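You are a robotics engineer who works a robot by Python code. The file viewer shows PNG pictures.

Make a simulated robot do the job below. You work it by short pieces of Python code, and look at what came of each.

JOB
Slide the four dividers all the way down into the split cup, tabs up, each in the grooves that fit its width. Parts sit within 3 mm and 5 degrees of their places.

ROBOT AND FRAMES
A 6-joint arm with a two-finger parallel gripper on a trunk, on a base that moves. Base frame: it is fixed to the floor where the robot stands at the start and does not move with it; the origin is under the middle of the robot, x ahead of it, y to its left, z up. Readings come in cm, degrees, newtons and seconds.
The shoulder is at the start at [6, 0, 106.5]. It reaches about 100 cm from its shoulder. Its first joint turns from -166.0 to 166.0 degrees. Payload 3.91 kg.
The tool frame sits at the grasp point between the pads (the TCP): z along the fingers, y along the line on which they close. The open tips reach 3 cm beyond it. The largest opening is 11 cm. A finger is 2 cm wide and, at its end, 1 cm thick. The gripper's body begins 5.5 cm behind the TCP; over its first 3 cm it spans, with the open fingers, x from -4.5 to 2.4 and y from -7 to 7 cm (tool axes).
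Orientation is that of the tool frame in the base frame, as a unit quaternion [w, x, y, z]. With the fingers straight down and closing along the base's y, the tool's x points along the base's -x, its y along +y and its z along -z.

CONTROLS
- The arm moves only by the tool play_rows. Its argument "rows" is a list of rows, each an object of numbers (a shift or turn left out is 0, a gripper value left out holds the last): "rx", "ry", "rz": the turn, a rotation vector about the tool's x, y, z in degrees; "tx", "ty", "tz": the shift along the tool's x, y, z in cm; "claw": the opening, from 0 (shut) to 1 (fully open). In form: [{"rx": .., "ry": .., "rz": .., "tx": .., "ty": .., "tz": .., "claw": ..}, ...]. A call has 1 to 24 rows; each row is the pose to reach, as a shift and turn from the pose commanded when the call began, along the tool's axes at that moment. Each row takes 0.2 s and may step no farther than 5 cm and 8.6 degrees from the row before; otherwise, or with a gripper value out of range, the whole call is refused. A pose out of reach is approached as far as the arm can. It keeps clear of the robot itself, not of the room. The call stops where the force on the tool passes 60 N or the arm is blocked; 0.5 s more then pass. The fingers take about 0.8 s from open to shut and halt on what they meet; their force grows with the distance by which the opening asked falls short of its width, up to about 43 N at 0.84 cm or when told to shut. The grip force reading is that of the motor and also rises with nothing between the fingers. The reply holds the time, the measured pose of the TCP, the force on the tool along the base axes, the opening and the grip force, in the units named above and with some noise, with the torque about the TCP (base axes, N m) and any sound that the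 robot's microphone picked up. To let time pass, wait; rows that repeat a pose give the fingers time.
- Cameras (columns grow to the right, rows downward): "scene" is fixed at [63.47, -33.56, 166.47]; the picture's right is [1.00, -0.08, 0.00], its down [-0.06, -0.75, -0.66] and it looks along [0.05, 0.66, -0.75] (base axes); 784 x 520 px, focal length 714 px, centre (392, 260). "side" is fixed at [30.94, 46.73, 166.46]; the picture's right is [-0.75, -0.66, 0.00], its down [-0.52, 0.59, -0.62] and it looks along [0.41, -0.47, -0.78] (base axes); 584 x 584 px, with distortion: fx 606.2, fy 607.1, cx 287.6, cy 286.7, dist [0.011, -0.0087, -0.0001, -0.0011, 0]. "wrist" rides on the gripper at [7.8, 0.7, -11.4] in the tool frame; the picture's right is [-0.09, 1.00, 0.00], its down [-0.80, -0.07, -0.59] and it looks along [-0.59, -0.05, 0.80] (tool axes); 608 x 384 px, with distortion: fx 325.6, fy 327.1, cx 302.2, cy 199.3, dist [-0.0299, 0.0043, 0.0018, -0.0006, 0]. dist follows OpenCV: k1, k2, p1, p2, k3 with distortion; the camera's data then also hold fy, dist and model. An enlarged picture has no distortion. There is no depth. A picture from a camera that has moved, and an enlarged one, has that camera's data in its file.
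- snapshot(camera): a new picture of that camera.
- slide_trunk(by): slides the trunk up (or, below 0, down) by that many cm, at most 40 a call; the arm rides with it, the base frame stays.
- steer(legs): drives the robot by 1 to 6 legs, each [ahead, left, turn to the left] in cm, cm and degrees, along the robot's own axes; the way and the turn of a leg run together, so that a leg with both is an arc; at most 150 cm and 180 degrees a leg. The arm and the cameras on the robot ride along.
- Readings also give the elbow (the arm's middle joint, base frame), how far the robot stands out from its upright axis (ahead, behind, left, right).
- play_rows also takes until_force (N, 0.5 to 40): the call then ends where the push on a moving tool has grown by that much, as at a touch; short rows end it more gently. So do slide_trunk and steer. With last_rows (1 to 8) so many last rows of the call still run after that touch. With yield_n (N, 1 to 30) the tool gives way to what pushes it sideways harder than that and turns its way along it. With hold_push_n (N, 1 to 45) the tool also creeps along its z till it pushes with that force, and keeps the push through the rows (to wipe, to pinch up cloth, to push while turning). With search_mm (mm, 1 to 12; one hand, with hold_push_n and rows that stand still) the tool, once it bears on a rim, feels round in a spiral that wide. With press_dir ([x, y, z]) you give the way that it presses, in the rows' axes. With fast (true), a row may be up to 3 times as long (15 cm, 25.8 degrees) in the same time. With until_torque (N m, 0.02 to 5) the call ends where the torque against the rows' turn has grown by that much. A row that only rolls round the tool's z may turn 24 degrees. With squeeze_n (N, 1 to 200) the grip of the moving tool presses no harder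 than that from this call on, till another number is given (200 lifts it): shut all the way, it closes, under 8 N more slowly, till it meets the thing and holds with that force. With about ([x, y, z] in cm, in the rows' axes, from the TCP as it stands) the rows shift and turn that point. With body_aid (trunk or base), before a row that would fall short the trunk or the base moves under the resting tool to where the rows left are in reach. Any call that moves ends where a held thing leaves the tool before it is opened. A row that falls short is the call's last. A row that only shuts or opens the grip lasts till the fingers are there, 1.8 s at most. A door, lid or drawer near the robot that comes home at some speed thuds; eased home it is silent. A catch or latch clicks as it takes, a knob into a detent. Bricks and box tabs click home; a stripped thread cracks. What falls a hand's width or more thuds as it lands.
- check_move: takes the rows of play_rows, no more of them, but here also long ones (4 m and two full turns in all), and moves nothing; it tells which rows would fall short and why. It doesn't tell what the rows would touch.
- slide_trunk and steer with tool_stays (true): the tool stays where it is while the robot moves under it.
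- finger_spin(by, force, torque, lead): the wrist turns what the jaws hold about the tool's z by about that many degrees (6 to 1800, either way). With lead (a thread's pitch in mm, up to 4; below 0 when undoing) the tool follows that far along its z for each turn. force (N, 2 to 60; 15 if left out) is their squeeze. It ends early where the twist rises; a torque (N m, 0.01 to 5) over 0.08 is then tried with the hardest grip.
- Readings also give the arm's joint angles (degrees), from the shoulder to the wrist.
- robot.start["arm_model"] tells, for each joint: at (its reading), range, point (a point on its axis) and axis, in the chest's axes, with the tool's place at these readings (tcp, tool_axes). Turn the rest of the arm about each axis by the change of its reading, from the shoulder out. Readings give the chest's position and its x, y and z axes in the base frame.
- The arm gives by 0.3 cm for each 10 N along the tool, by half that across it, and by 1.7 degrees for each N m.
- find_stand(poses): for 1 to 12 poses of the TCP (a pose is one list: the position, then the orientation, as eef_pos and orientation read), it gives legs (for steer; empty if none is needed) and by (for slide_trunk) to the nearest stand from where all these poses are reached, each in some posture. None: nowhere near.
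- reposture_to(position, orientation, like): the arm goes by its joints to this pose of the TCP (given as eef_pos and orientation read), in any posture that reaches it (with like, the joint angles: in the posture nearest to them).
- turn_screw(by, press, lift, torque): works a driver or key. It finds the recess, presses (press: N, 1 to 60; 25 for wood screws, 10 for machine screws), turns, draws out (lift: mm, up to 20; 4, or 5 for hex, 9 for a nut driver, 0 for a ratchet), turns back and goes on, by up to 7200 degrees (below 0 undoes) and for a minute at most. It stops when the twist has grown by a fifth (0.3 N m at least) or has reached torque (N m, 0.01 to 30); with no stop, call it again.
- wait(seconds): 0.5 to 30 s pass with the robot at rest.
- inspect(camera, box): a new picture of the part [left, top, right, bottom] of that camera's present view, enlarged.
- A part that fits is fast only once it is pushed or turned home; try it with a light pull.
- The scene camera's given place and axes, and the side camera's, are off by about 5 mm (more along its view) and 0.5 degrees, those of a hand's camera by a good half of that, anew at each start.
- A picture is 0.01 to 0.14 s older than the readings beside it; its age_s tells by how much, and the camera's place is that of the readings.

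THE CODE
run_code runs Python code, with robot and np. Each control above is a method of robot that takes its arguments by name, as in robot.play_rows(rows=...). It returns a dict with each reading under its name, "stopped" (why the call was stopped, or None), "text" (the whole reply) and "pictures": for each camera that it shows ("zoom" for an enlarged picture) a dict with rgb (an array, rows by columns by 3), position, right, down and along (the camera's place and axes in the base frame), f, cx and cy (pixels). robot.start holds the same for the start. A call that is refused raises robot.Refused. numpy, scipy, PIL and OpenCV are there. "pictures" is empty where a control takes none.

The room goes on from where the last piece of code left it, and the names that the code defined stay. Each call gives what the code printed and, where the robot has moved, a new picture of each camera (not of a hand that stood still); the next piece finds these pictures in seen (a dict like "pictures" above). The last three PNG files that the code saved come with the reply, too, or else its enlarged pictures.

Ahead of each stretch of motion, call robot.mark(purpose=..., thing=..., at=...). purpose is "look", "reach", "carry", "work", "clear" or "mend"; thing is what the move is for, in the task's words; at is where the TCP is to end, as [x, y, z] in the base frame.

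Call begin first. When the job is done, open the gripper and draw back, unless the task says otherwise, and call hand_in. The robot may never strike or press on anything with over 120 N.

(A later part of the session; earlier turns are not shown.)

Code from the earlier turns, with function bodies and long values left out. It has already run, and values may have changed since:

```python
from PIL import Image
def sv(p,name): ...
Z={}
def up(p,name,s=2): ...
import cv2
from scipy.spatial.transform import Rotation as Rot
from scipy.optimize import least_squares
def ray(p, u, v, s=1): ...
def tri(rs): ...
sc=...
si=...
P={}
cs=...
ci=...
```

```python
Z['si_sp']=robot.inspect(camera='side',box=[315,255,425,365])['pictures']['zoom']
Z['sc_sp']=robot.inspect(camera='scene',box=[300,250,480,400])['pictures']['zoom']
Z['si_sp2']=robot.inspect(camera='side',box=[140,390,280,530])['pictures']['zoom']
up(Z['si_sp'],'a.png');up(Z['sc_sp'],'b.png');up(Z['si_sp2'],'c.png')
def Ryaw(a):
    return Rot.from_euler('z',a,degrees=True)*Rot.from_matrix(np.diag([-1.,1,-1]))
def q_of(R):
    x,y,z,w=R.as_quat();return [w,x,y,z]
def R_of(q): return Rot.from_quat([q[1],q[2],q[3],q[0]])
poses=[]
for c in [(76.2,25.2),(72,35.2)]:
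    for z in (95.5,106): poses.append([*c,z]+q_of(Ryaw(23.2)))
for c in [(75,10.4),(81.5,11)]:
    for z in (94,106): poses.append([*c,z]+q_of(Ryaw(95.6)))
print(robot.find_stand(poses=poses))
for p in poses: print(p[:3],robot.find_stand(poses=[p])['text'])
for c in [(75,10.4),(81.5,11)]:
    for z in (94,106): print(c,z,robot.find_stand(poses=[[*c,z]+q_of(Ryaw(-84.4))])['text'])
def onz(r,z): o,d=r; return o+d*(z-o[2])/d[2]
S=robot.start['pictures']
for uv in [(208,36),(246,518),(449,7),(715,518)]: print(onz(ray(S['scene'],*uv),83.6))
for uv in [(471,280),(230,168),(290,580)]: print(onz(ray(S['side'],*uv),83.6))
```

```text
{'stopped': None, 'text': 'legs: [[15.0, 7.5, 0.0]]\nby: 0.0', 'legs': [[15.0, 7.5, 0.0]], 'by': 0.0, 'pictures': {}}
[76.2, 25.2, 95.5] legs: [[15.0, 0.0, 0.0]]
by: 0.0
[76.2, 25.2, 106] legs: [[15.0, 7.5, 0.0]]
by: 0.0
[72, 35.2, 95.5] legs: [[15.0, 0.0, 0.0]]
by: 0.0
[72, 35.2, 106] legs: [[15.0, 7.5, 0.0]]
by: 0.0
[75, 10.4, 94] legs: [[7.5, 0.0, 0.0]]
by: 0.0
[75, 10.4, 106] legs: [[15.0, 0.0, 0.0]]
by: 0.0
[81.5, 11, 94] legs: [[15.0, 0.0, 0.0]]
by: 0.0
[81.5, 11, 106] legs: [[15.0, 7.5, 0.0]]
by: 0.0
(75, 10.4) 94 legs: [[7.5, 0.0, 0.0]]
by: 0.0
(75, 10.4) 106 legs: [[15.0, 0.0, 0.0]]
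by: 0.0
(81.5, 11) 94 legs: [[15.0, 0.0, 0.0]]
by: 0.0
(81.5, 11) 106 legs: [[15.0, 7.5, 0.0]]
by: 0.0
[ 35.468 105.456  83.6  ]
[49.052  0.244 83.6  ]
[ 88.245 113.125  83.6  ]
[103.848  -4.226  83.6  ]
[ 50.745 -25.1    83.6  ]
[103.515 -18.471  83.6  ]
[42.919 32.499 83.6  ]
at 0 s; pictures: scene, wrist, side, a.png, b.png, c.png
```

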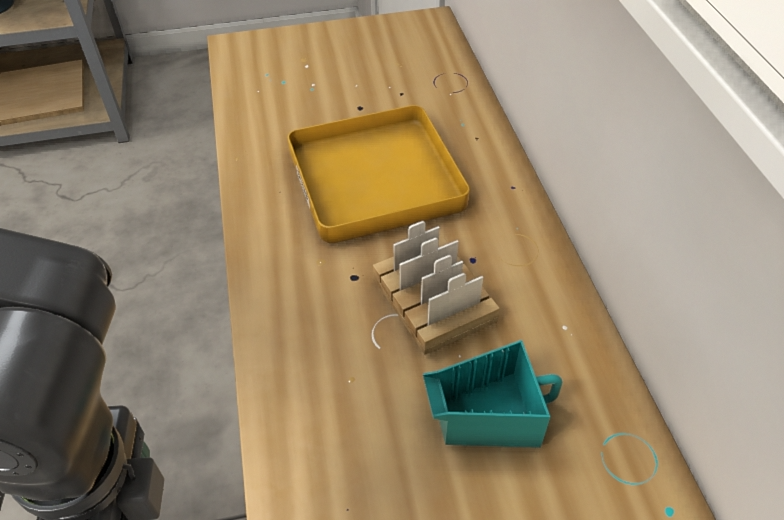

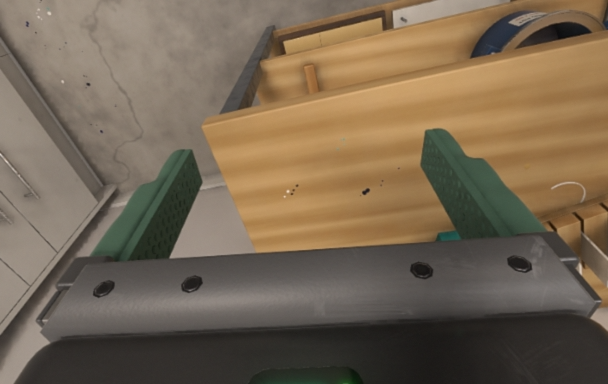

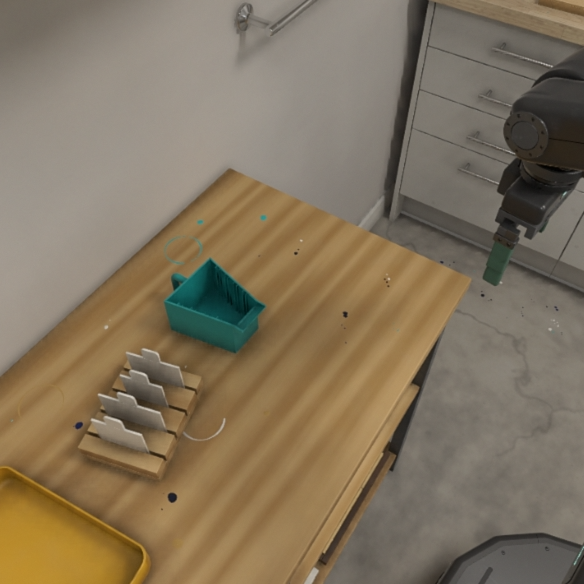

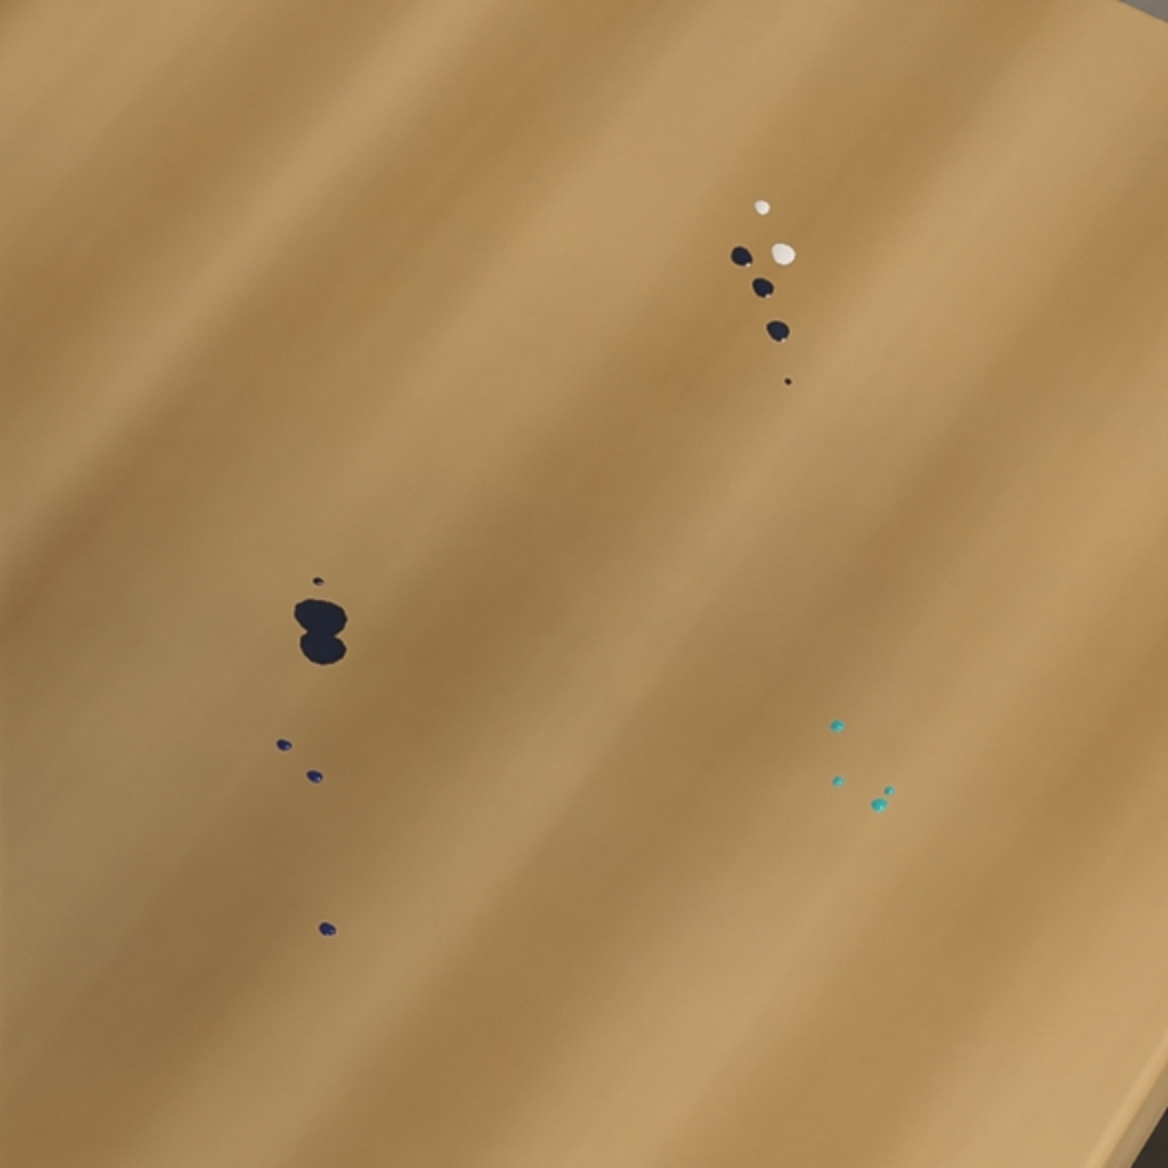

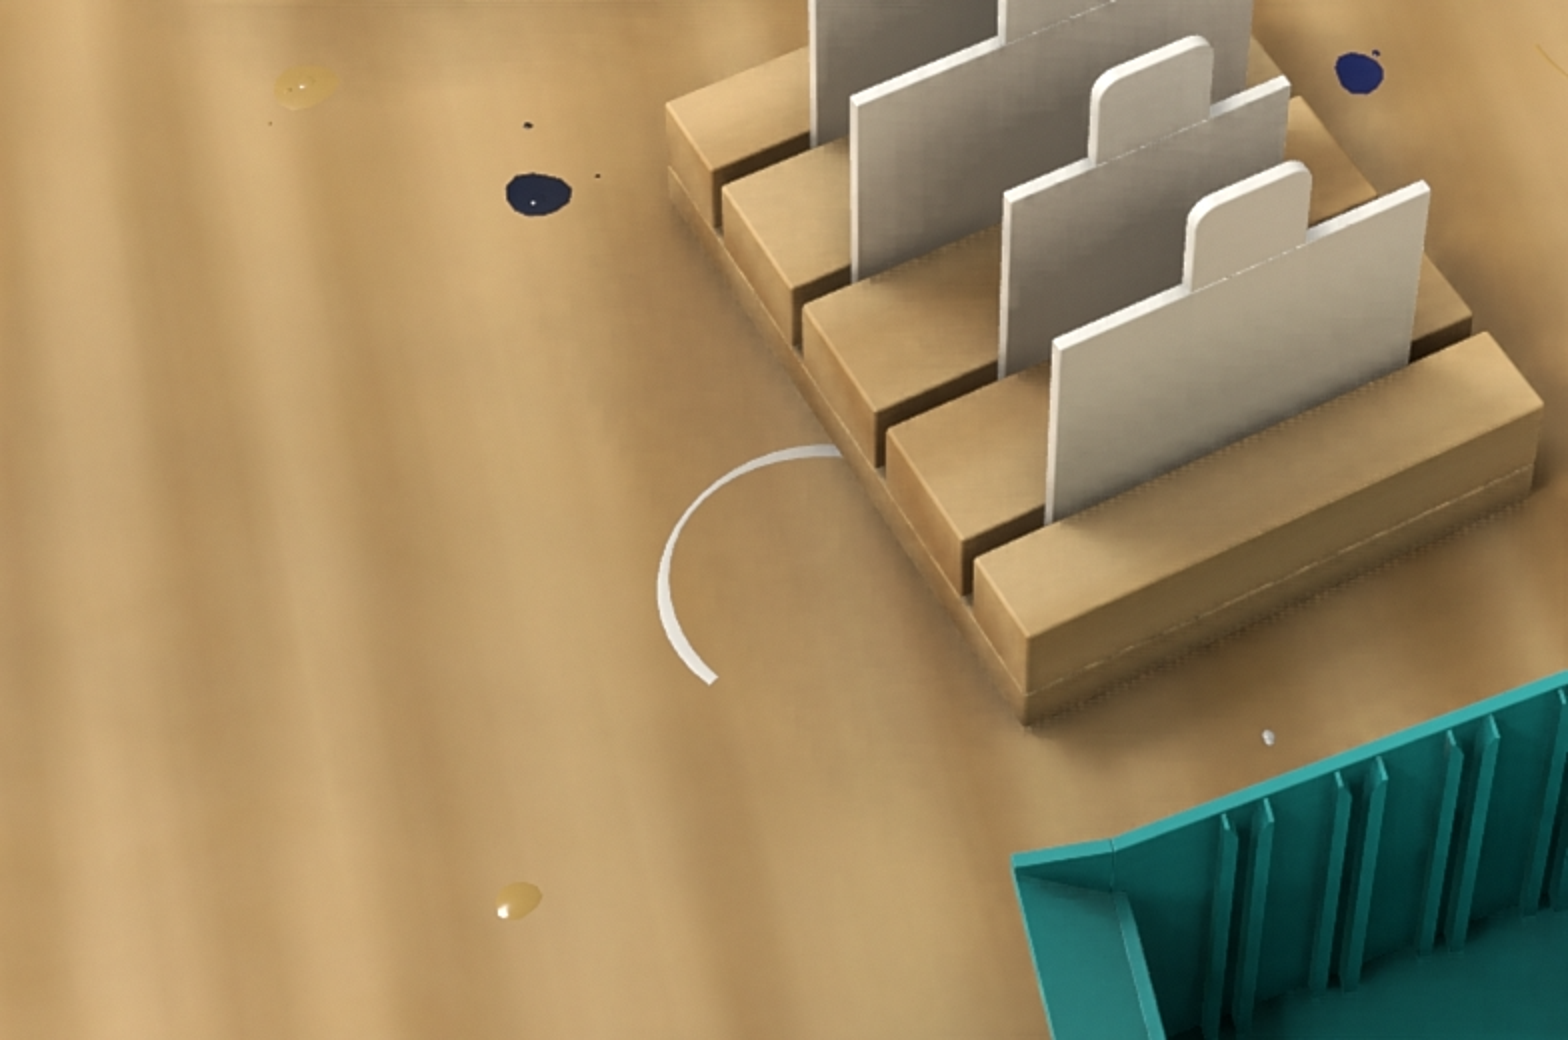

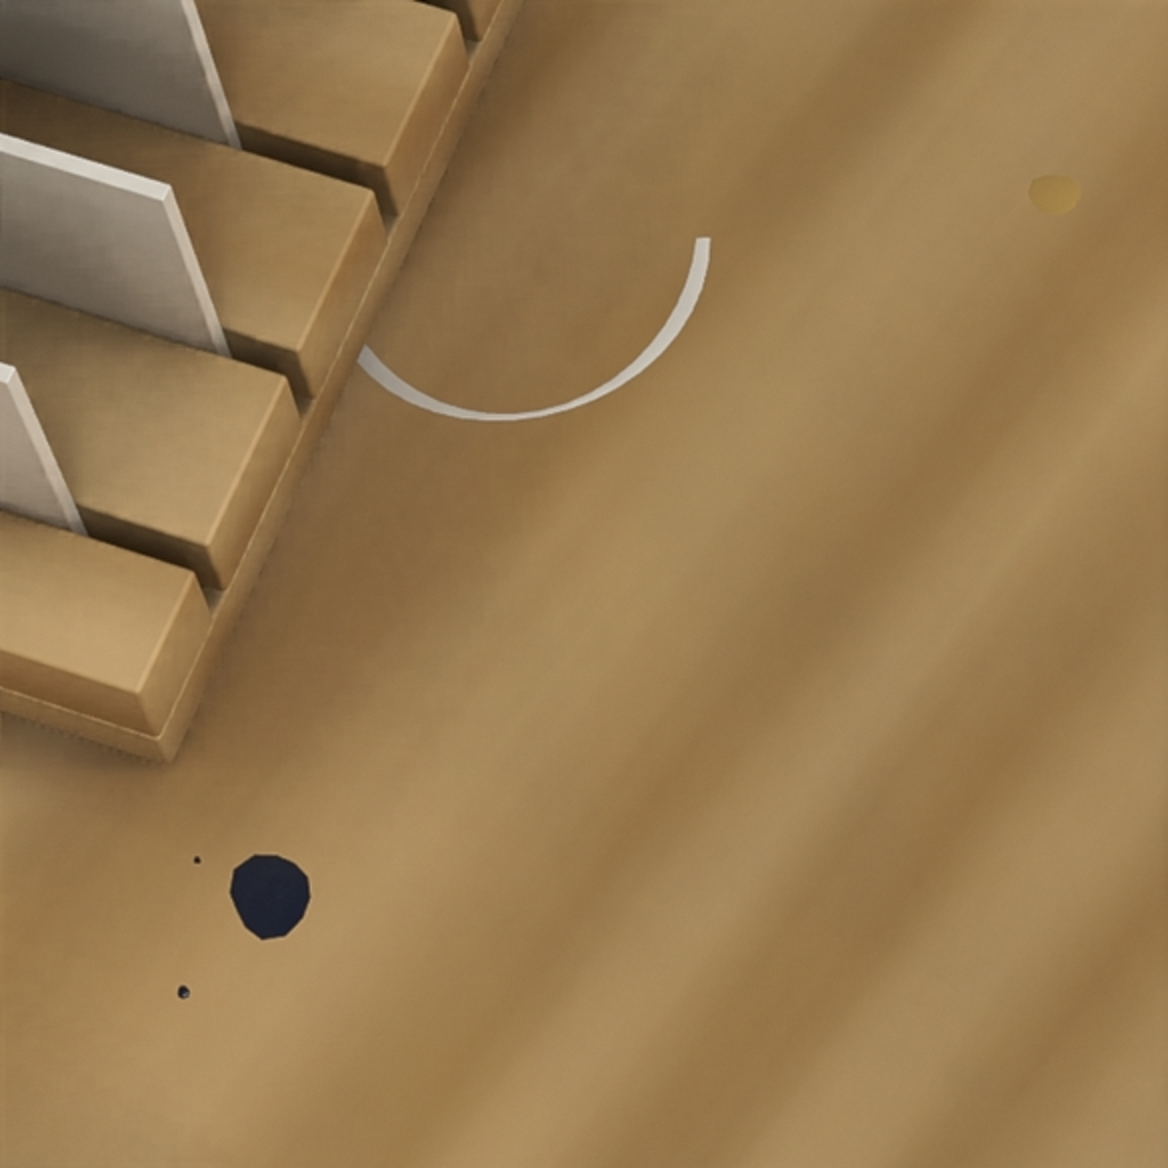

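```python
cmdp=np.array([43.36,-11.4,111.1]); cmdR=Ryaw(0)
def row(p,R,claw=None,p0=None,R0=None):
    p0=cmdp if p0 is None else p0; R0=cmdR if R0 is None else R0
    t=R0.inv().apply(np.array(p,float)-p0); r=(R0.inv()*R).as_rotvec(degrees=True)
    d=dict(tx=t[0],ty=t[1],tz=t[2],rx=r[0],ry=r[1],rz=r[2]); d={k:float(v) for k,v in d.items()}
    if claw is not None: d['claw']=float(claw)
    return d
for p in poses:
    print(p[:3],robot.check_move(rows=[row(p[:3],R_of(p[3:]))])['text'])
r=robot.snapshot(camera='wrist'); print(r.keys(), r['text']); print({k:v for k,v in r['pictures']['wrist'].items() if k!='rgb'})
print({k:v for k,v in Z['w0a'].items() if k!='rgb'})
print({k:v for k,v in Z['w0b'].items() if k!='rgb'})
```

```text
[76.2, 25.2, 95.5] every row is in reach
[76.2, 25.2, 106] every row is in reach
[72, 35.2, 95.5] every row is in reach
[72, 35.2, 106] every row is in reach
[75, 10.4, 94] every row is in reach
[75, 10.4, 106] every row is in reach
[81.5, 11, 94] every row is in reach
[81.5, 11, 106] every row is in reach
dict_keys(['stopped', 'text', 'taken', 'pictures']) taken
{'position': array([ 35.61, -10.69, 122.33]), 'right': array([0.088, 0.996, 0.001]), 'down': array([ 0.801, -0.072,  0.594]), 'along': array([ 0.592, -0.051, -0.805]), 'f': 325.6, 'cx': 302.2, 'cy': 199.3, 'fy': 327.1, 'dist': array([-0.03 ,  0.004,  0.002, -0.001,  0.   ]), 'model': 'radial', 'age_s': 0.08}
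{'position': array([ 35.61, -10.69, 122.33]), 'right': array([0.088, 0.996, 0.001]), 'down': array([ 0.801, -0.072,  0.594]), 'along': array([ 0.592, -0.051, -0.805]), 'f': 817.8, 'cx': 385.8, 'cy': 251.4, 'age_s': 0.08}
{'position': array([ 35.61, -10.69, 122.33]), 'right': array([0.088, 0.996, 0.001]), 'down': array([ 0.801, -0.072,  0.594]), 'along': array([ 0.592, -0.051, -0.805]), 'f': 794.8, 'cx': -161.1, 'cy': 251.8, 'age_s': 0.08}
at 0 s; pictures: scene, wrist, side
```

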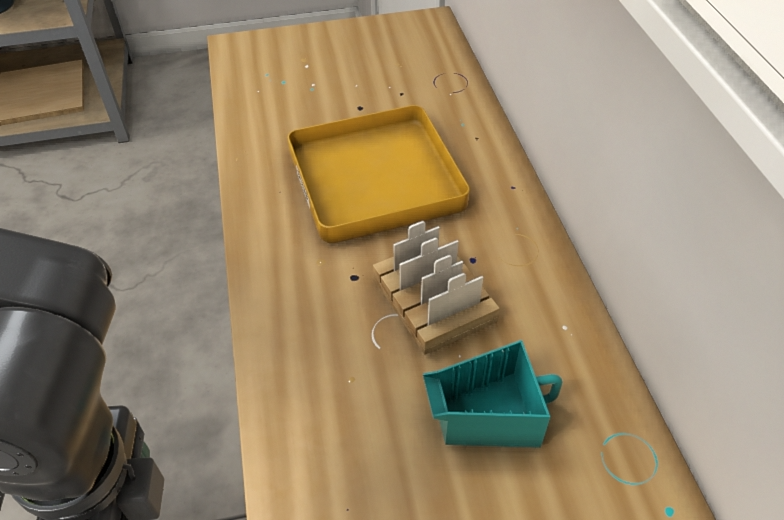

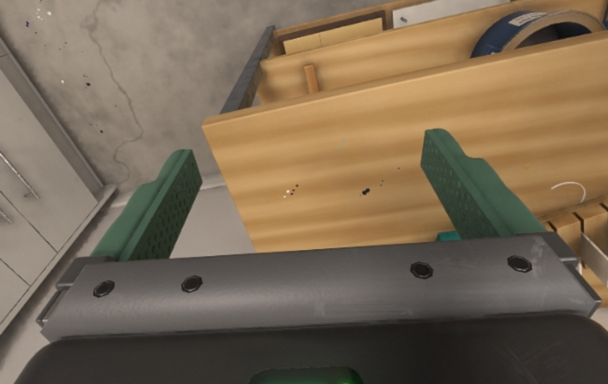

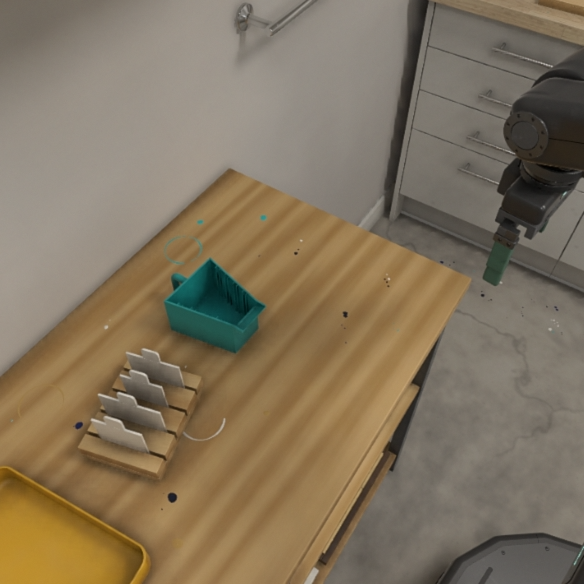

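```python
OBS=[]  # (cam, frame, pic, name, u, v, sigma) ; u,v in native zoom px
def add(cam,pic,d,s=2,frame=None,sig=0.6):
    for k,(u,v) in d.items(): OBS.append((cam,frame,pic,k,u/s,v/s,sig))
add('scene','sc_rack2',sc);add('side','si_rack2',si);add('scene','sc_cup2',cs,sig=0.9);add('side','si_cup2',ci,sig=0.9)
add('side','si_sp',{'t1':(762,207),'t2':(783,254),'t3':(741,256),'t4':(778,331),'t5':(788,381.5),'t6':(318,581),'t7':(284,745),'t8':(315,776.5),'t9':(327.5,929),'t10':(837,726),'t11':(879,805)})
add('wrist','w0a',{'t1':(683.5,489.5),'t2':(700.5,464),'t3':(720,477),'t4':(746,435),'t5':(770.5,411),'t6':(1066,484.5),'t7':(1169.5,433),'t8':(1176,410.5),'t10':(950,251),'t11':(980,201)},frame=0)
add('wrist','w0b',{'t7':(64,435.5),'t8':(71,414),'t9':(151,352),'t12':(793,340),'t13':(916,449)},frame=0)
add('scene','sc_sp',{'t12':(519,900),'t13':(714,682),'t14':(598,176),'t15':(528,125),'t16':(1376,52.5),'t17':(1268.5,737)})
add('side','si_sp2',{'t12':(1055,195),'t13':(703,238),'t14':(197,860),'t15':(183.5,992)})
add('side','si_rack',{'t16':(32.5,717),'t17':(964,222)})
FING=[('w0a',(216,252),(1,-1)),('w0a',(269,418),(-1,-1)),('w0b',(284,163),(1,1)),('w0b',(258,338),(-1,1))]
def camR(p): 
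    M=np.array([p['right'],p['down'],p['along']]).T
    U,_,V=np.linalg.svd(M);return U@V
# nominal wrist in tool frame
Rtc=Ryaw(0).as_matrix().T@camR(Z['w0a']); ttc=np.array([7.8,0.7,-11.4]); print(Rtc.T)
def proj(p,X,c,fr=None):
    R=camR(p); o=np.array(p['position'])+R@c[:3]; R=R@Rot.from_rotvec(c[3:6],degrees=True).as_matrix()
    if fr is not None:
        o=o+fr[:3]; R=Rot.from_rotvec(fr[3:],degrees=True).as_matrix()@R
    Y=(np.asarray(X)-o)@R
    return np.stack([p['cx']+p['f']*Y[...,0]/Y[...,2],p['cy']+p['f']*Y[...,1]/Y[...,2]],-1)
def projtool(p,Xt,c):
    o=ttc+Rtc@c[:3]; R=Rtc@Rot.from_rotvec(c[3:6],degrees=True).as_matrix()
    Y=(np.asarray(Xt)-o)@R
    return np.stack([p['cx']+p['f']*Y[...,0]/Y[...,2],p['cy']+p['f']*Y[...,1]/Y[...,2]],-1)
def BA(verbose=True):
    global C,PT,FR,EX
    names=sorted({o[3] for o in OBS}); names=[n for n in names if len({(o[0],o[1]) for o in OBS if o[3]==n})>1]
    obs=[o for o in OBS if o[3] in names]
    frames=sorted({o[1] for o in obs if o[1] is not None})
    X0=np.array([tri([ray(Z[o[2]],o[4],o[5]) for o in obs if o[3]==n])[0] for n in names])
    ix={n:i for i,n in enumerate(names)}
    groups={}
    for o in obs: groups.setdefault(o[:3],[]).append(o)
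    G=[(k,np.array([ix[o[3]] for o in v]),np.array([o[4:6] for o in v]),np.array([o[6] for o in v])) for k,v in groups.items()]
    tb=[ix[n] for n in names if n[0]=='t']; rim=[ix[n] for n in 'ABCD']; dv=[ix[n] for n in names if n[0] in '0123' and len(n)==2]
    nf=len(frames)
    def un(x):
        return {'scene':x[0:6],'side':x[6:12],'wrist':x[12:18]},x[18:20],{f:x[20+6*i:26+6*i] for i,f in enumerate(frames)},x[20+6*nf:].reshape(-1,3)
    def res(x):
        c,ex,fr,X=un(x); r=[]
        for (cam,f,pic),ii,uv,sg in G:
            r.append(((proj(Z[pic],X[ii],c[cam],fr.get(f))-uv)/sg[:,None]).ravel())
        for pic,uv,(sx,sy) in FING:
            r.append((projtool(Z[pic],[sx*ex[0],sy*5.49,ex[1]],c['wrist'])-np.array(uv)/2)/2.5)
        r+= [c['scene']/[.4,.4,.7,.4,.4,.4],c['side']/[.4,.4,.7,.4,.4,.4],c['wrist']/[.25,.25,.4,.25,.25,.25],(ex-[1,3])/0.1]
        for f in frames: r.append(fr[f]/[.05,.05,.05,.08,.08,.08])
        for g in (tb,rim,dv): r.append((X[g,2]-X[g,2].mean())/0.02)
        return np.concatenate(r)
    x0=np.concatenate([np.zeros(18),[1,3],np.zeros(6*nf),X0.ravel()])
    s=least_squares(res,x0,loss='soft_l1',f_scale=2.0)
    C,EX,FR,X=un(s.x); PT={n:X[i] for n,i in ix.items()}
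    cov=np.linalg.inv(s.jac.T@s.jac); sd=np.sqrt(np.diag(cov))
    if verbose:
        print('cost',s.cost,len(s.fun)); print(C,EX,FR)
        for (cam,f,pic),ii,uv,sg in G:
            e=proj(Z[pic],X[ii],C[cam],FR.get(f))-uv; print(pic,'rms',np.sqrt((e**2).mean()).round(2),'max',np.abs(e).max().round(2),names[ii[np.abs(e).max(1).argmax()]])
        for pic,uv,(sx,sy) in FING: print('f',projtool(Z[pic],[sx*EX[0],sy*5.49,EX[1]],C['wrist'])-np.array(uv)/2)
        print('sd 0m',sd[20+6*nf:].reshape(-1,3)[ix['0m']],'table z',X[tb,2].mean())
BA()
for k in PT: print(k,PT[k])
```

```text
[[-0.088  0.996 -0.001]
 [-0.801 -0.072 -0.594]
 [-0.592 -0.051  0.805]]
cost 10.108385422678309 263
{'scene': array([-0.227, -0.007, -0.043, -0.176, -0.554,  0.231]), 'side': array([-0.163,  0.142,  0.06 ,  0.11 , -0.214, -0.096]), 'wrist': array([-0.263, -0.215,  0.447, -0.063, -0.209,  0.051])} [0.95  2.955] {0: array([ 0.003, -0.003,  0.001, -0.013, -0.013, -0.007])}
sc_rack2 rms 0.13 max 0.19 0m
si_rack2 rms 0.11 max 0.2 0p
sc_cup2 rms 0.24 max 0.74 C
si_cup2 rms 0.28 max 0.78 C
si_sp rms 0.04 max 0.09 t10
w0a rms 0.09 max 0.2 t10
w0b rms 0.07 max 0.14 t13
sc_sp rms 0.19 max 0.45 t12
si_sp2 rms 0.18 max 0.35 t12
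si_rack rms 0.13 max 0.23 t17
f [-0.247 -0.769]
f [ 0.584 -0.311]
f [-0.452  0.278]
f [-0.159  0.268]
sd 0m [0.265 0.251 0.277] table z 83.65284594060492
0m [71.909 23.751 92.263]
0p [79.53  27.057 92.254]
1m [71.366 27.448 92.267]
1p [77.201 29.97  92.256]
2m [68.594 30.168 92.262]
2p [77.108 33.865 92.256]
3m [68.053 33.852 92.261]
3p [74.785 36.779 92.258]
A [82.983 17.006 91.437]
B [84.111  5.959 91.434]
C [72.315  7.342 91.441]
C0 [72.341  7.323 83.652]
D [71.707 13.287 91.441]
E [69.927 13.116 91.41 ]
F [70.523  7.147 91.414]
m1 [74.397  7.682 91.33 ]
m2 [75.215  7.739 91.351]
m3 [76.639  7.423 91.32 ]
m4 [77.451  7.488 91.359]
m5 [78.876  7.165 91.322]
m6 [79.689  7.218 91.373]
m7 [81.137  6.899 91.327]
m8 [81.944  6.973 91.366]
p1 [73.82  13.368 91.331]
p2 [74.615 13.464 91.365]
p3 [75.961 14.079 91.346]
p4 [76.773 14.184 91.35 ]
p5 [78.108 14.789 91.338]
p6 [78.908 14.878 91.369]
p7 [80.26  15.497 91.332]
p8 [81.056 15.585 91.347]
t1 [ 63.132 -16.07   83.652]
t10 [56.098 -8.203 83.653]
t11 [54.743 -7.402 83.653]
t12 [60.991 17.76  83.647]
t13 [65.116 22.508 83.647]
t14 [63.478 35.897 83.652]
t15 [62.019 37.478 83.655]
t16 [80.906 37.957 83.657]
t17 [75.997 20.236 83.659]
t2 [ 62.281 -15.473  83.651]
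t3 [ 62.779 -14.974  83.653]
t4 [ 61.394 -14.079  83.652]
t5 [ 60.656 -13.321  83.653]
t6 [63.942 -5.075 83.653]
t7 [62.388 -2.211 83.654]
t8 [61.654 -2.06  83.653]
t9 [59.769  0.049 83.654]
at 0 s; pictures: none, as the robot has not moved
```

```python
def cray(pic,cam,u,v,s=2,fr=None):
    p=Z[pic] if isinstance(pic,str) else pic; c=C[cam]
    R=camR(p); o=np.array(p['position'])+R@c[:3]; R=R@Rot.from_rotvec(c[3:6],degrees=True).as_matrix()
    if fr is not None:
        o=o+fr[:3]; R=Rot.from_rotvec(fr[3:],degrees=True).as_matrix()@R
    d=R@np.array([(u/s-p['cx'])/p['f'],(v/s-p['cy'])/p['f'],1]); return o,d/np.linalg.norm(d)
def onplane(r,X,n): o,d=r; return o+d*((X-o)@n)/(d@n)
def uv(a): a=np.radians(a); return np.array([np.cos(a),np.sin(a),0]),np.array([-np.sin(a),np.cos(a),0])
def divs():
    out={}
    for i in '0123':
        d=PT[i+'p']-PT[i+'m']; out[int(i)]=((PT[i+'p']+PT[i+'m'])/2,np.linalg.norm(d),np.degrees(np.arctan2(d[1],d[0])))
    return out
DV=divs(); print(DV)
c0=DV[0][0]; e,n=uv(23.45)
def loc(X): return np.array([(X-c0)@e,(X-c0)@n,X[2]])
print('thick',loc(onz(cray('si_rack2','side',1033,232),92.26)),loc(onz(cray('si_rack2','side',1025,249),92.26)))
for q in [(950,562),(866,708),(1024,644),(679,1024),(1163,808)]: print('D0 front',q,loc(onplane(cray('sc_rack2','scene',*q),c0-0.15*n,n)))
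X,_=tri([cray('sc_sp','scene',1030,638),cray('si_rack','side',1096,306)]);print('rack corner',loc(X),_)
for q in [(1028,696),(1027,725),(964,541),(975,559),(963,590),(974,606)]: print(q,loc(onplane(cray('sc_sp','scene',*q),X,e)))
def cupframe():
    w=(PT['A']+PT['B'])/2; nn=(PT['C']+PT['D'])/2
    a1=np.degrees(np.arctan2(*(w-nn)[1::-1])); 
    aa=[np.degrees(np.arctan2(*(PT[a]-PT[b])[1::-1]))-90 for a,b in [('A','B'),('D','C')]+[('p%d'%i,'m%d'%i) for i in range(1,9)]]
    return nn,a1,aa
o,a1,aa=cupframe(); print(o,a1,np.round(aa,2))
ce,cn=uv(5.8)
def cl(X): return np.array([(X-o)@ce,(X-o)@cn,X[2]])
for k in list('ABCD')+['p%d'%i for i in range(1,9)]+['m%d'%i for i in range(1,9)]: print(k,cl(PT[k]))
for q in [(259,332),(1048,41),(358,697),(1297,722)]: print('inner',cl(onz(cray('sc_cup2','scene',*q),91.44)))
for q in [(806,414),(829,417),(847,409),(870,410),(876,149),(903,143)]: print('rib',q,cl(onplane(cray('sc_cup2','scene',*q),PT['p8'],cn)))
```

```text
{0: (array([75.719, 25.404, 92.259]), np.float64(8.307040324119347), np.float64(23.453892247944783)), 1: (array([74.283, 28.709, 92.261]), np.float64(6.357023632429962), np.float64(23.378353450810888)), 2: (array([72.851, 32.017, 92.259]), np.float64(9.282002217679372), np.float64(23.46772718384982)), 3: (array([71.419, 35.316, 92.259]), np.float64(7.3404606247679185), np.float64(23.50295095770717))}
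thick [-4.153 -0.14  92.26 ] [-4.16   0.132 92.26 ]
D0 front (950, 562) [-0.093 -0.15  94.89 ]
D0 front (866, 708) [-1.294 -0.15  92.382]
D0 front (1024, 644) [ 1.31  -0.15  92.279]
D0 front (679, 1024) [-4.123 -0.15  86.718]
D0 front (1163, 808) [ 4.174 -0.15  86.735]
rack corner [-5.927 -2.374 86.79 ] [np.float64(0.0028951967029600487), np.float64(0.002895196702942556)]
(1028, 696) [-5.927 -2.391 84.808]
(1027, 725) [-5.927 -2.402 83.798]
(964, 541) [-5.927  0.256 86.776]
(975, 559) [-5.927 -0.19  86.718]
(963, 590) [-5.927  0.245 85.119]
(974, 606) [-5.927 -0.204 85.13 ]
[72.011 10.315 91.441] 5.780247831947704 [5.83 5.84 5.8  5.98 5.82 5.77 5.75 5.82 5.82 5.89]
A [11.591  5.548 91.437]
B [11.598 -5.556 91.434]
C [ 0.002 -2.988 91.441]
D [-0.002  2.988 91.441]
p1 [ 2.108  2.855 91.331]
p2 [ 2.909  2.87  91.365]
p3 [ 4.31   3.346 91.346]
p4 [ 5.129  3.368 91.35 ]
p5 [ 6.518  3.835 91.338]
p6 [ 7.323  3.843 91.369]
p7 [ 8.731  4.323 91.332]
p8 [ 9.531  4.329 91.347]
m1 [ 2.108 -2.86  91.33 ]
m2 [ 2.927 -2.886 91.351]
m3 [ 4.312 -3.345 91.32 ]
m4 [ 5.126 -3.362 91.359]
m5 [ 6.511 -3.827 91.322]
m6 [ 7.325 -3.857 91.373]
m7 [ 8.734 -4.32  91.327]
m8 [ 9.545 -4.328 91.366]
inner [-0.008  2.749 91.44 ]
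inner [11.572  5.284 91.44 ]
inner [ 0.04  -2.743 91.44 ]
inner [11.582 -5.26  91.44 ]
rib (806, 414) [ 8.638  4.329 84.251]
rib (829, 417) [ 8.998  4.329 84.061]
rib (847, 409) [ 9.249  4.329 84.202]
rib (870, 410) [ 9.605  4.329 84.068]
rib (876, 149) [ 8.925  4.329 90.95 ]
rib (903, 143) [ 9.299  4.329 90.991]
at 0 s; pictures: none, as the robot has not moved
```

```python
def tray(pic,u,v,s=2):
    p=Z[pic] if isinstance(pic,str) else pic;c=C['wrist']
    o=ttc+Rtc@c[:3]; R=Rtc@Rot.from_rotvec(c[3:6],degrees=True).as_matrix()
    d=R@np.array([(u/s-p['cx'])/p['f'],(v/s-p['cy'])/p['f'],1]); return o,d/np.linalg.norm(d)
for q in [(322,160),(390,168),(485,287),(570,303),(680,430),(735,485),(895,655)]:
    print(q,onplane(tray('w0b',*q),np.array([0.85,0,0]),np.array([1.,0,0])))
robot.mark(purpose='reach',thing='widest divider',at=[55.3,-11.4,111.1])
r=robot.steer(legs=[[12,0,0]]); print(r['text'])
print({k:v for k,v in r['pictures'].get('wrist',{}).items() if k!='rgb'})
```

```text
(322, 160) [0.85  5.93  3.167]
(390, 168) [0.85  6.463 2.883]
(485, 287) [0.85  6.421 0.601]
(570, 303) [0.85  6.945 0.252]
(680, 430) [ 0.85   6.907 -1.562]
(735, 485) [ 0.85   6.938 -2.231]
(895, 655) [ 0.85   6.965 -3.938]
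time_s: 1.6
eef_pos: [55.6, -11.61, 110.95]
orientation: [-0.001, 0.0, 1.0, -0.001]
force: [0.6, 0.2, 0.4]
wrist_torque: [-0.01, 0.02, 0.01]
opening: 10.97
gripper_force: 0.2
joint angles: [7.5, 15.7, 0.0, 95.5, 0.0, 68.9, -7.5]
elbow: [25.24, -0.68, 149.05]
trunk travel left (down, up): [-48.0, 6.0]
robot x, y, heading: [12.26, 0.01, -0.2]
stands out: [48.8, 28.0, 28.0, 28.0]
chest position: [12.17, -0.1, 106.48]
chest axes: [[1.0, -0.001, -0.0008], [0.001, 1.0, 0.0002], [0.0008, -0.0002, 1.0]]
{}
at 2 s; pictures: scene, wrist, side
```

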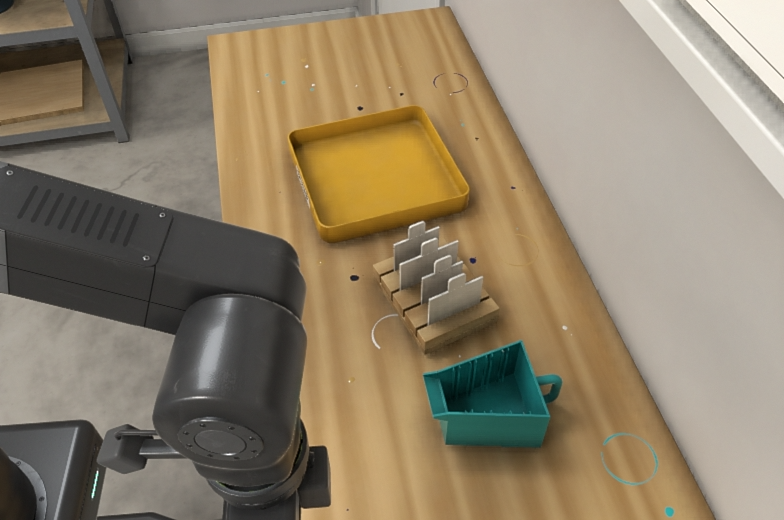

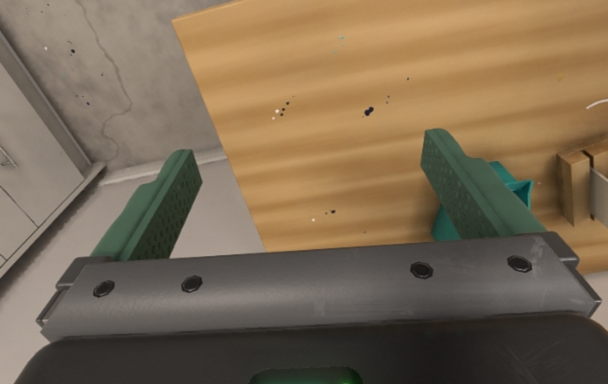

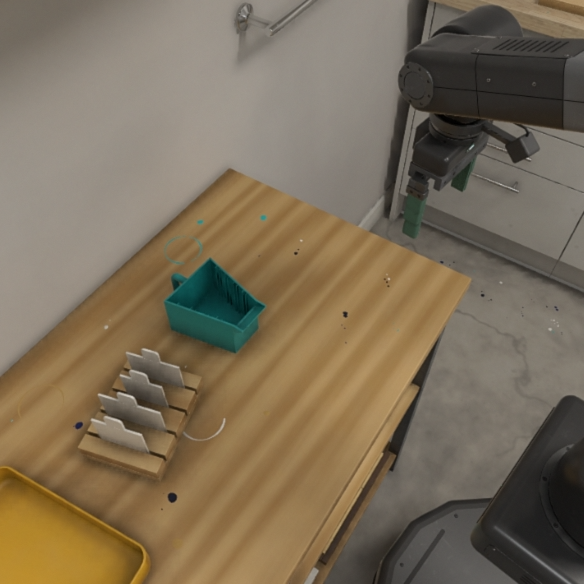

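```python
def zoom(cam,box): return robot.inspect(camera=cam,box=[int(round(b)) for b in box])['pictures']['zoom']
Z['w1a']=zoom('wrist',[240,20,430,140]); Z['w1b']=zoom('wrist',[418,70,608,230]); Z['w1c']=zoom('wrist',[270,165,400,247])
Z['si_sp3']=zoom('side',[230,190,330,290])
print({k:v for k,v in Z['w1a'].items() if k!='rgb'},seen['wrist']['position'])
def blob(p,uv,rad=5,search=4):
    im=np.asarray(p['rgb']).astype(float); H,W,_=im.shape
    u,v=uv
    R=rad+search+3
    if not(R<u<W-R and R<v<H-R): return None
    x0,y0=int(u)-R,int(v)-R; sub=im[y0:y0+2*R+1,x0:x0+2*R+1]
    bg=np.median(sub.reshape(-1,3),0); d=np.linalg.norm(sub-bg,axis=2)
    yy,xx=np.mgrid[y0:y0+2*R+1,x0:x0+2*R+1]+0.5
    m=np.hypot(xx-u,yy-v)<search+1
    j=np.argmax(d*m); pk=d.ravel()[j]
    if pk<30: return None
    n,lab=cv2.connectedComponents((d>pk*0.4).astype(np.uint8)); w=(lab==lab.ravel()[j])*np.minimum(d-pk*0.4,pk*0.3)
    return np.array([(w*xx).sum()/w.sum(),(w*yy).sum()/w.sum()])
def autospots(pic,frame,skip=('t12','t13')):
    out={}
    for k in PT:
        if k[0]=='t' and k not in skip:
            q=proj(Z[pic],PT[k],C['wrist']); b=blob(Z[pic],q)
            if b is not None: out[k]=b; print(k,q,b-q)
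    return out
sp=autospots('w1a',1)
up(Z['w1b'],'a.png');up(Z['w1c'],'b.png');up(Z['si_sp3'],'c.png')
```

```text
{'position': array([ 47.69, -10.81, 122.4 ]), 'right': array([0.089, 0.996, 0.001]), 'down': array([ 0.802, -0.072,  0.593]), 'along': array([ 0.59 , -0.052, -0.805]), 'f': 1021.4, 'cx': 198.9, 'cy': 569.5, 'age_s': 0.077} [ 47.69 -10.81 122.4 ]
t1 [110.114 314.686] [-2.02   0.646]
t10 [305.168 103.461] [-1.858  0.382]
t11 [327.583  58.453] [-1.762  0.389]
t2 [122.237 292.517] [-2.203  0.855]
t3 [136.618 303.701] [-2.03   0.834]
t4 [155.259 267.015] [-2.138  1.275]
t5 [172.948 246.129] [-1.979  0.965]
t6 [391.14  310.062] [-1.407  0.513]
t7 [467.529 264.783] [-1.164  0.844]
t8 [472.83  245.382] [-1.249  1.002]
t9 [534.701 189.091] [-0.874  0.729]
at 2 s; pictures: a.png, b.png, c.png
```

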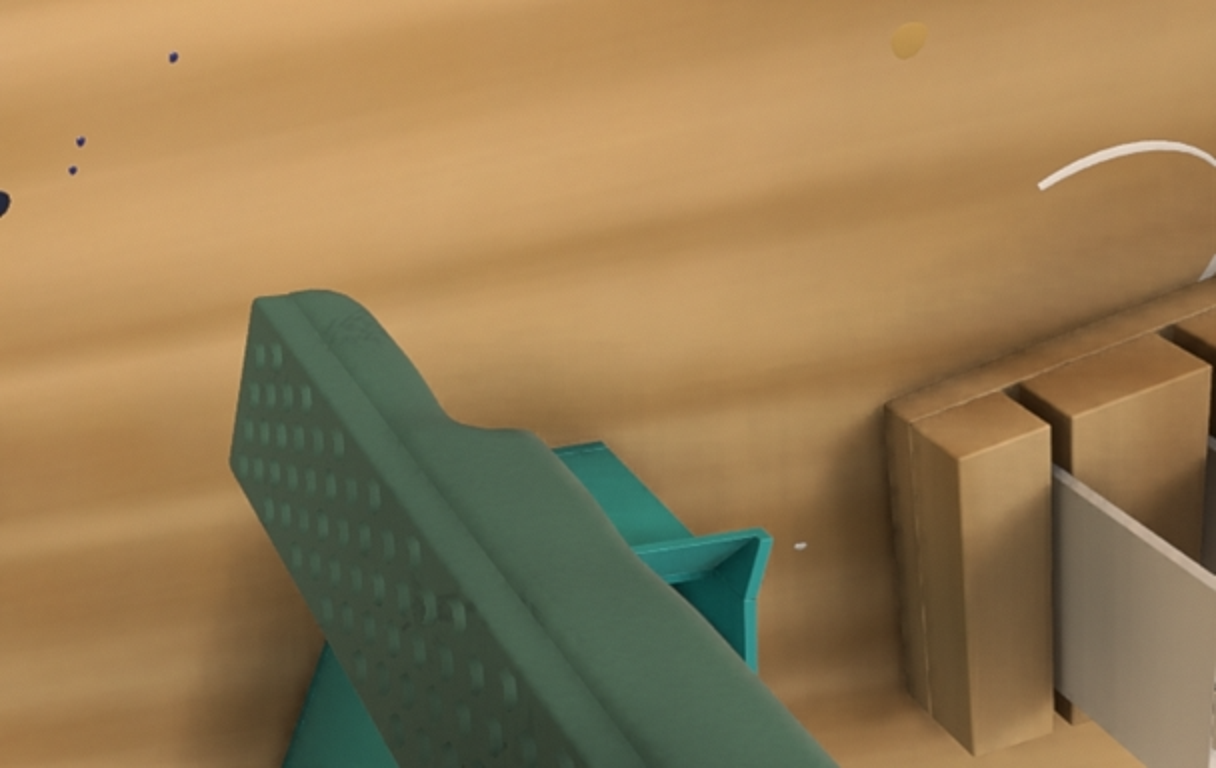

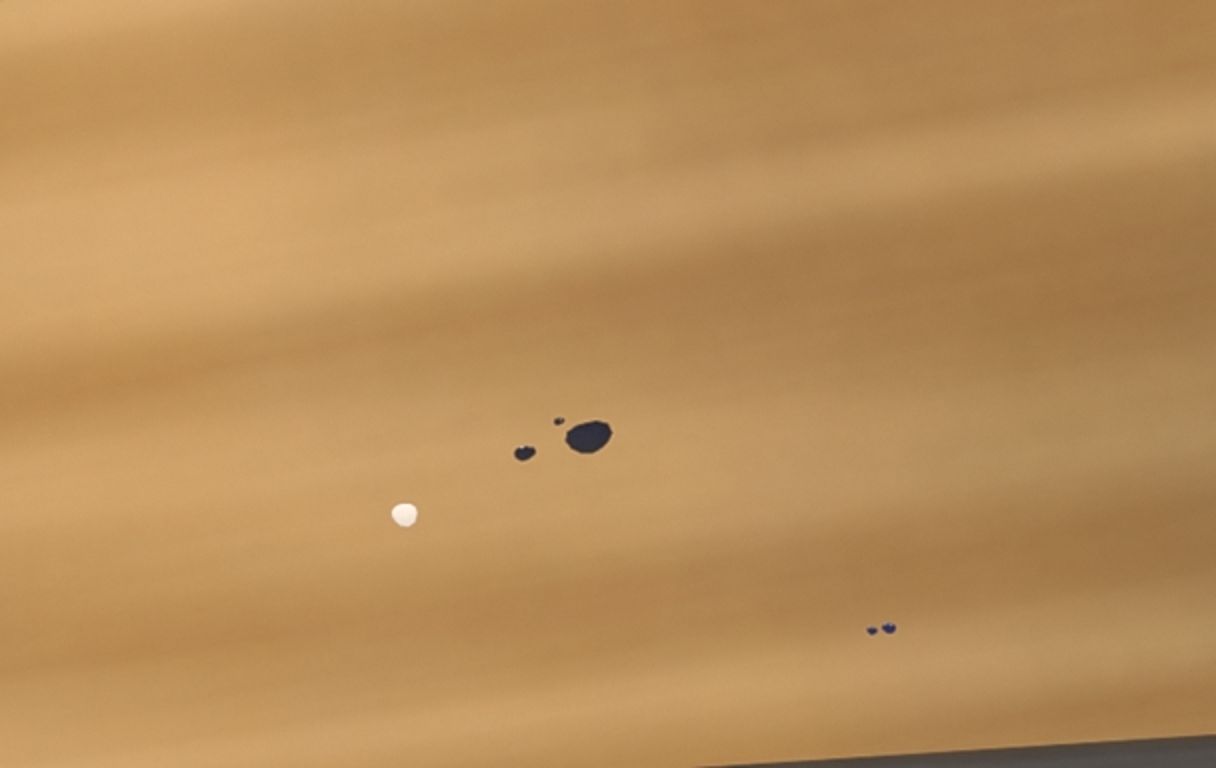

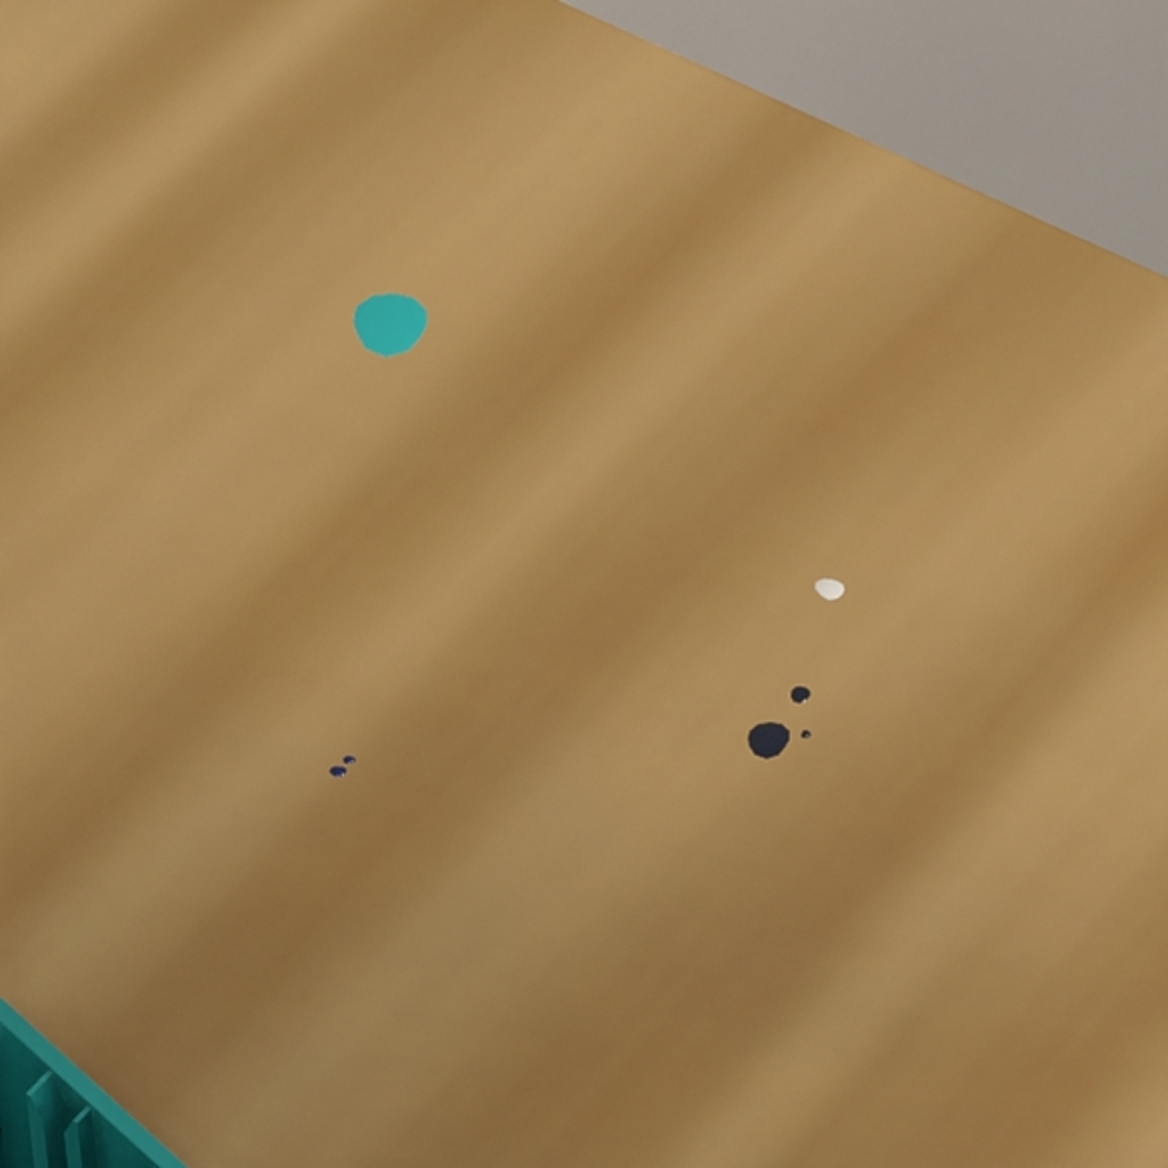

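```python
add('wrist','w1a',sp,s=1,frame=1)
add('wrist','w1b',{'t7':(72.5,170.5),'t8':(81,141.5),'t9':(173.5,57.5),'t12':(908,41),'t13':(1040,187),'t17':(800,546)},frame=1)
add('wrist','w1c',{'t18':(404.5,514.5),'t19':(525,453),'t20':(559,421),'t21':(872,631),'t22':(889,628.5)},frame=1)
add('side','si_sp3',{'t18':(829.5,589),'t19':(800.5,694),'t20':(806,734.5),'t21':(349.5,760),'t22':(338,771)})
BA(); DV=divs(); print(DV)
cmdp=np.array([55.5,-11.52,111.05]); cmdR=Ryaw(0.0); claw=1.0
from scipy.spatial.transform import Slerp
LOG=[]
def play(pts,**kw):
    # pts: list of (p,R,claw)
    global cmdp,cmdR,last
    rows=[row(p,R,c) for p,R,c in pts]
    r=robot.play_rows(rows=rows,**kw); last=r
    if not r['stopped']:
        cmdp=np.array(pts[-1][0],float); cmdR=pts[-1][1]
    LOG.append((cmdp.copy(),cmdR,r['eef_pos'],r['orientation']))
    print('stopped',r['stopped'],'| cmd',cmdp,'| eef',r['eef_pos'],'rot err',(R_of(r['orientation'])*cmdR.inv()).as_rotvec(degrees=True),'| F',r['force'],'T',r['wrist_torque'],'open',r['opening'],r['gripper_force'],'t',r['time_s'])
    return r
def ease(n):
    t=np.arange(1,n+1)/n; return t*t*(3-2*t)
def bez(cp,s):
    cp=[np.array(c,float) for c in cp]
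    tt=np.linspace(0,1,400)[:,None]; q=[c[None] for c in cp]
    while len(q)>1: q=[a*(1-tt)+b*tt for a,b in zip(q[:-1],q[1:])]
    q=q[0]; L=np.r_[0,np.cumsum(np.linalg.norm(np.diff(q,axis=0),axis=1))]
    return np.array([np.interp(s*L[-1],L,q[:,i]) for i in range(3)]).T
def slerp(R0,R1,s): return R0*Rot.from_rotvec((R0.inv()*R1).as_rotvec()*s)
tg=np.r_[DV[2][0][:2],99.0]; s=ease(16)
pp=bez([cmdp,np.r_[tg[:2],110],tg],s)
pts=[(p,slerp(cmdR,Ryaw(23.45),min(1,si_*1.1)),1+(0.17-1)*min(1,si_*1.3)) for p,si_ in zip(pp,s)]
robot.mark(purpose='reach',thing='widest divider',at=[*map(float,tg[:2]),95.7])
r=play(pts); print(r['text'])
```

```text
cost 13.045561059754933 328
{'scene': array([-0.182,  0.005, -0.013, -0.174, -0.553,  0.255]), 'side': array([-0.208,  0.097,  0.194,  0.17 , -0.167, -0.075]), 'wrist': array([-0.255, -0.259,  0.435, -0.234, -0.24 ,  0.085])} [0.952 2.951] {0: array([-0.001, -0.025,  0.029, -0.027, -0.032, -0.004]), 1: array([ 0.002,  0.022, -0.027,  0.013,  0.003, -0.01 ])}
sc_rack2 rms 0.12 max 0.2 1p
si_rack2 rms 0.11 max 0.19 0p
sc_cup2 rms 0.24 max 0.72 C
si_cup2 rms 0.27 max 0.77 C
si_sp rms 0.08 max 0.16 t4
w0a rms 0.09 max 0.17 t7
w0b rms 0.07 max 0.13 t13
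sc_sp rms 0.22 max 0.53 t13
si_sp2 rms 0.23 max 0.51 t12
si_rack rms 0.16 max 0.27 t17
w1a rms 0.12 max 0.28 t8
w1b rms 0.21 max 0.47 t13
w1c rms 0.09 max 0.17 t18
si_sp3 rms 0.09 max 0.19 t19
f [-0.276 -0.582]
f [ 0.729 -0.205]
f [-0.494  0.13 ]
f [-0.223  0.121]
sd 0m [0.195 0.201 0.215] table z 83.81374982081586
{0: (array([75.738, 25.281, 92.391]), np.float64(8.28720112642148), np.float64(23.418076840017214)), 1: (array([74.306, 28.58 , 92.393]), np.float64(6.341727890058321), np.float64(23.34095657151186)), 2: (array([72.877, 31.881, 92.391]), np.float64(9.259451085587527), np.float64(23.42887745764516)), 3: (array([71.45 , 35.174, 92.391]), np.float64(7.322417278765274), np.float64(23.462812538223105))}
stopped None | cmd [72.877 31.881 99.   ] | eef [72.82, 31.87, 98.92] rot err [-0.047  0.224 -0.021] | F [0.1, 0.7, 0.3] T [0.0, -0.05, 0.0] open 1.89 0.1 t 5.8
time_s: 5.8
eef_pos: [72.82, 31.87, 98.92]
orientation: [-0.002, -0.203, 0.979, 0.0]
force: [0.1, 0.7, 0.3]
wrist_torque: [0.0, -0.05, 0.0]
opening: 1.89
gripper_force: 0.1
joint angles: [-36.1, 52.2, 0.0, 58.2, 0.1, 69.7, 12.6]
elbow: [42.99, 18.18, 136.89]
joints allow a turn about the tool's z of: [160.0, -180.0]
trunk travel left (down, up): [-48.0, 6.0]
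robot x, y, heading: [12.27, 0.01, -0.2]
stands out: [65.8, 28.0, 42.6, 28.0]
chest position: [12.15, 0.27, 106.48]
chest axes: [[1.0, -0.001, -0.0013], [0.001, 1.0, -0.0012], [0.0013, 0.0012, 1.0]]
at 6 s; pictures: scene, wrist, side
```

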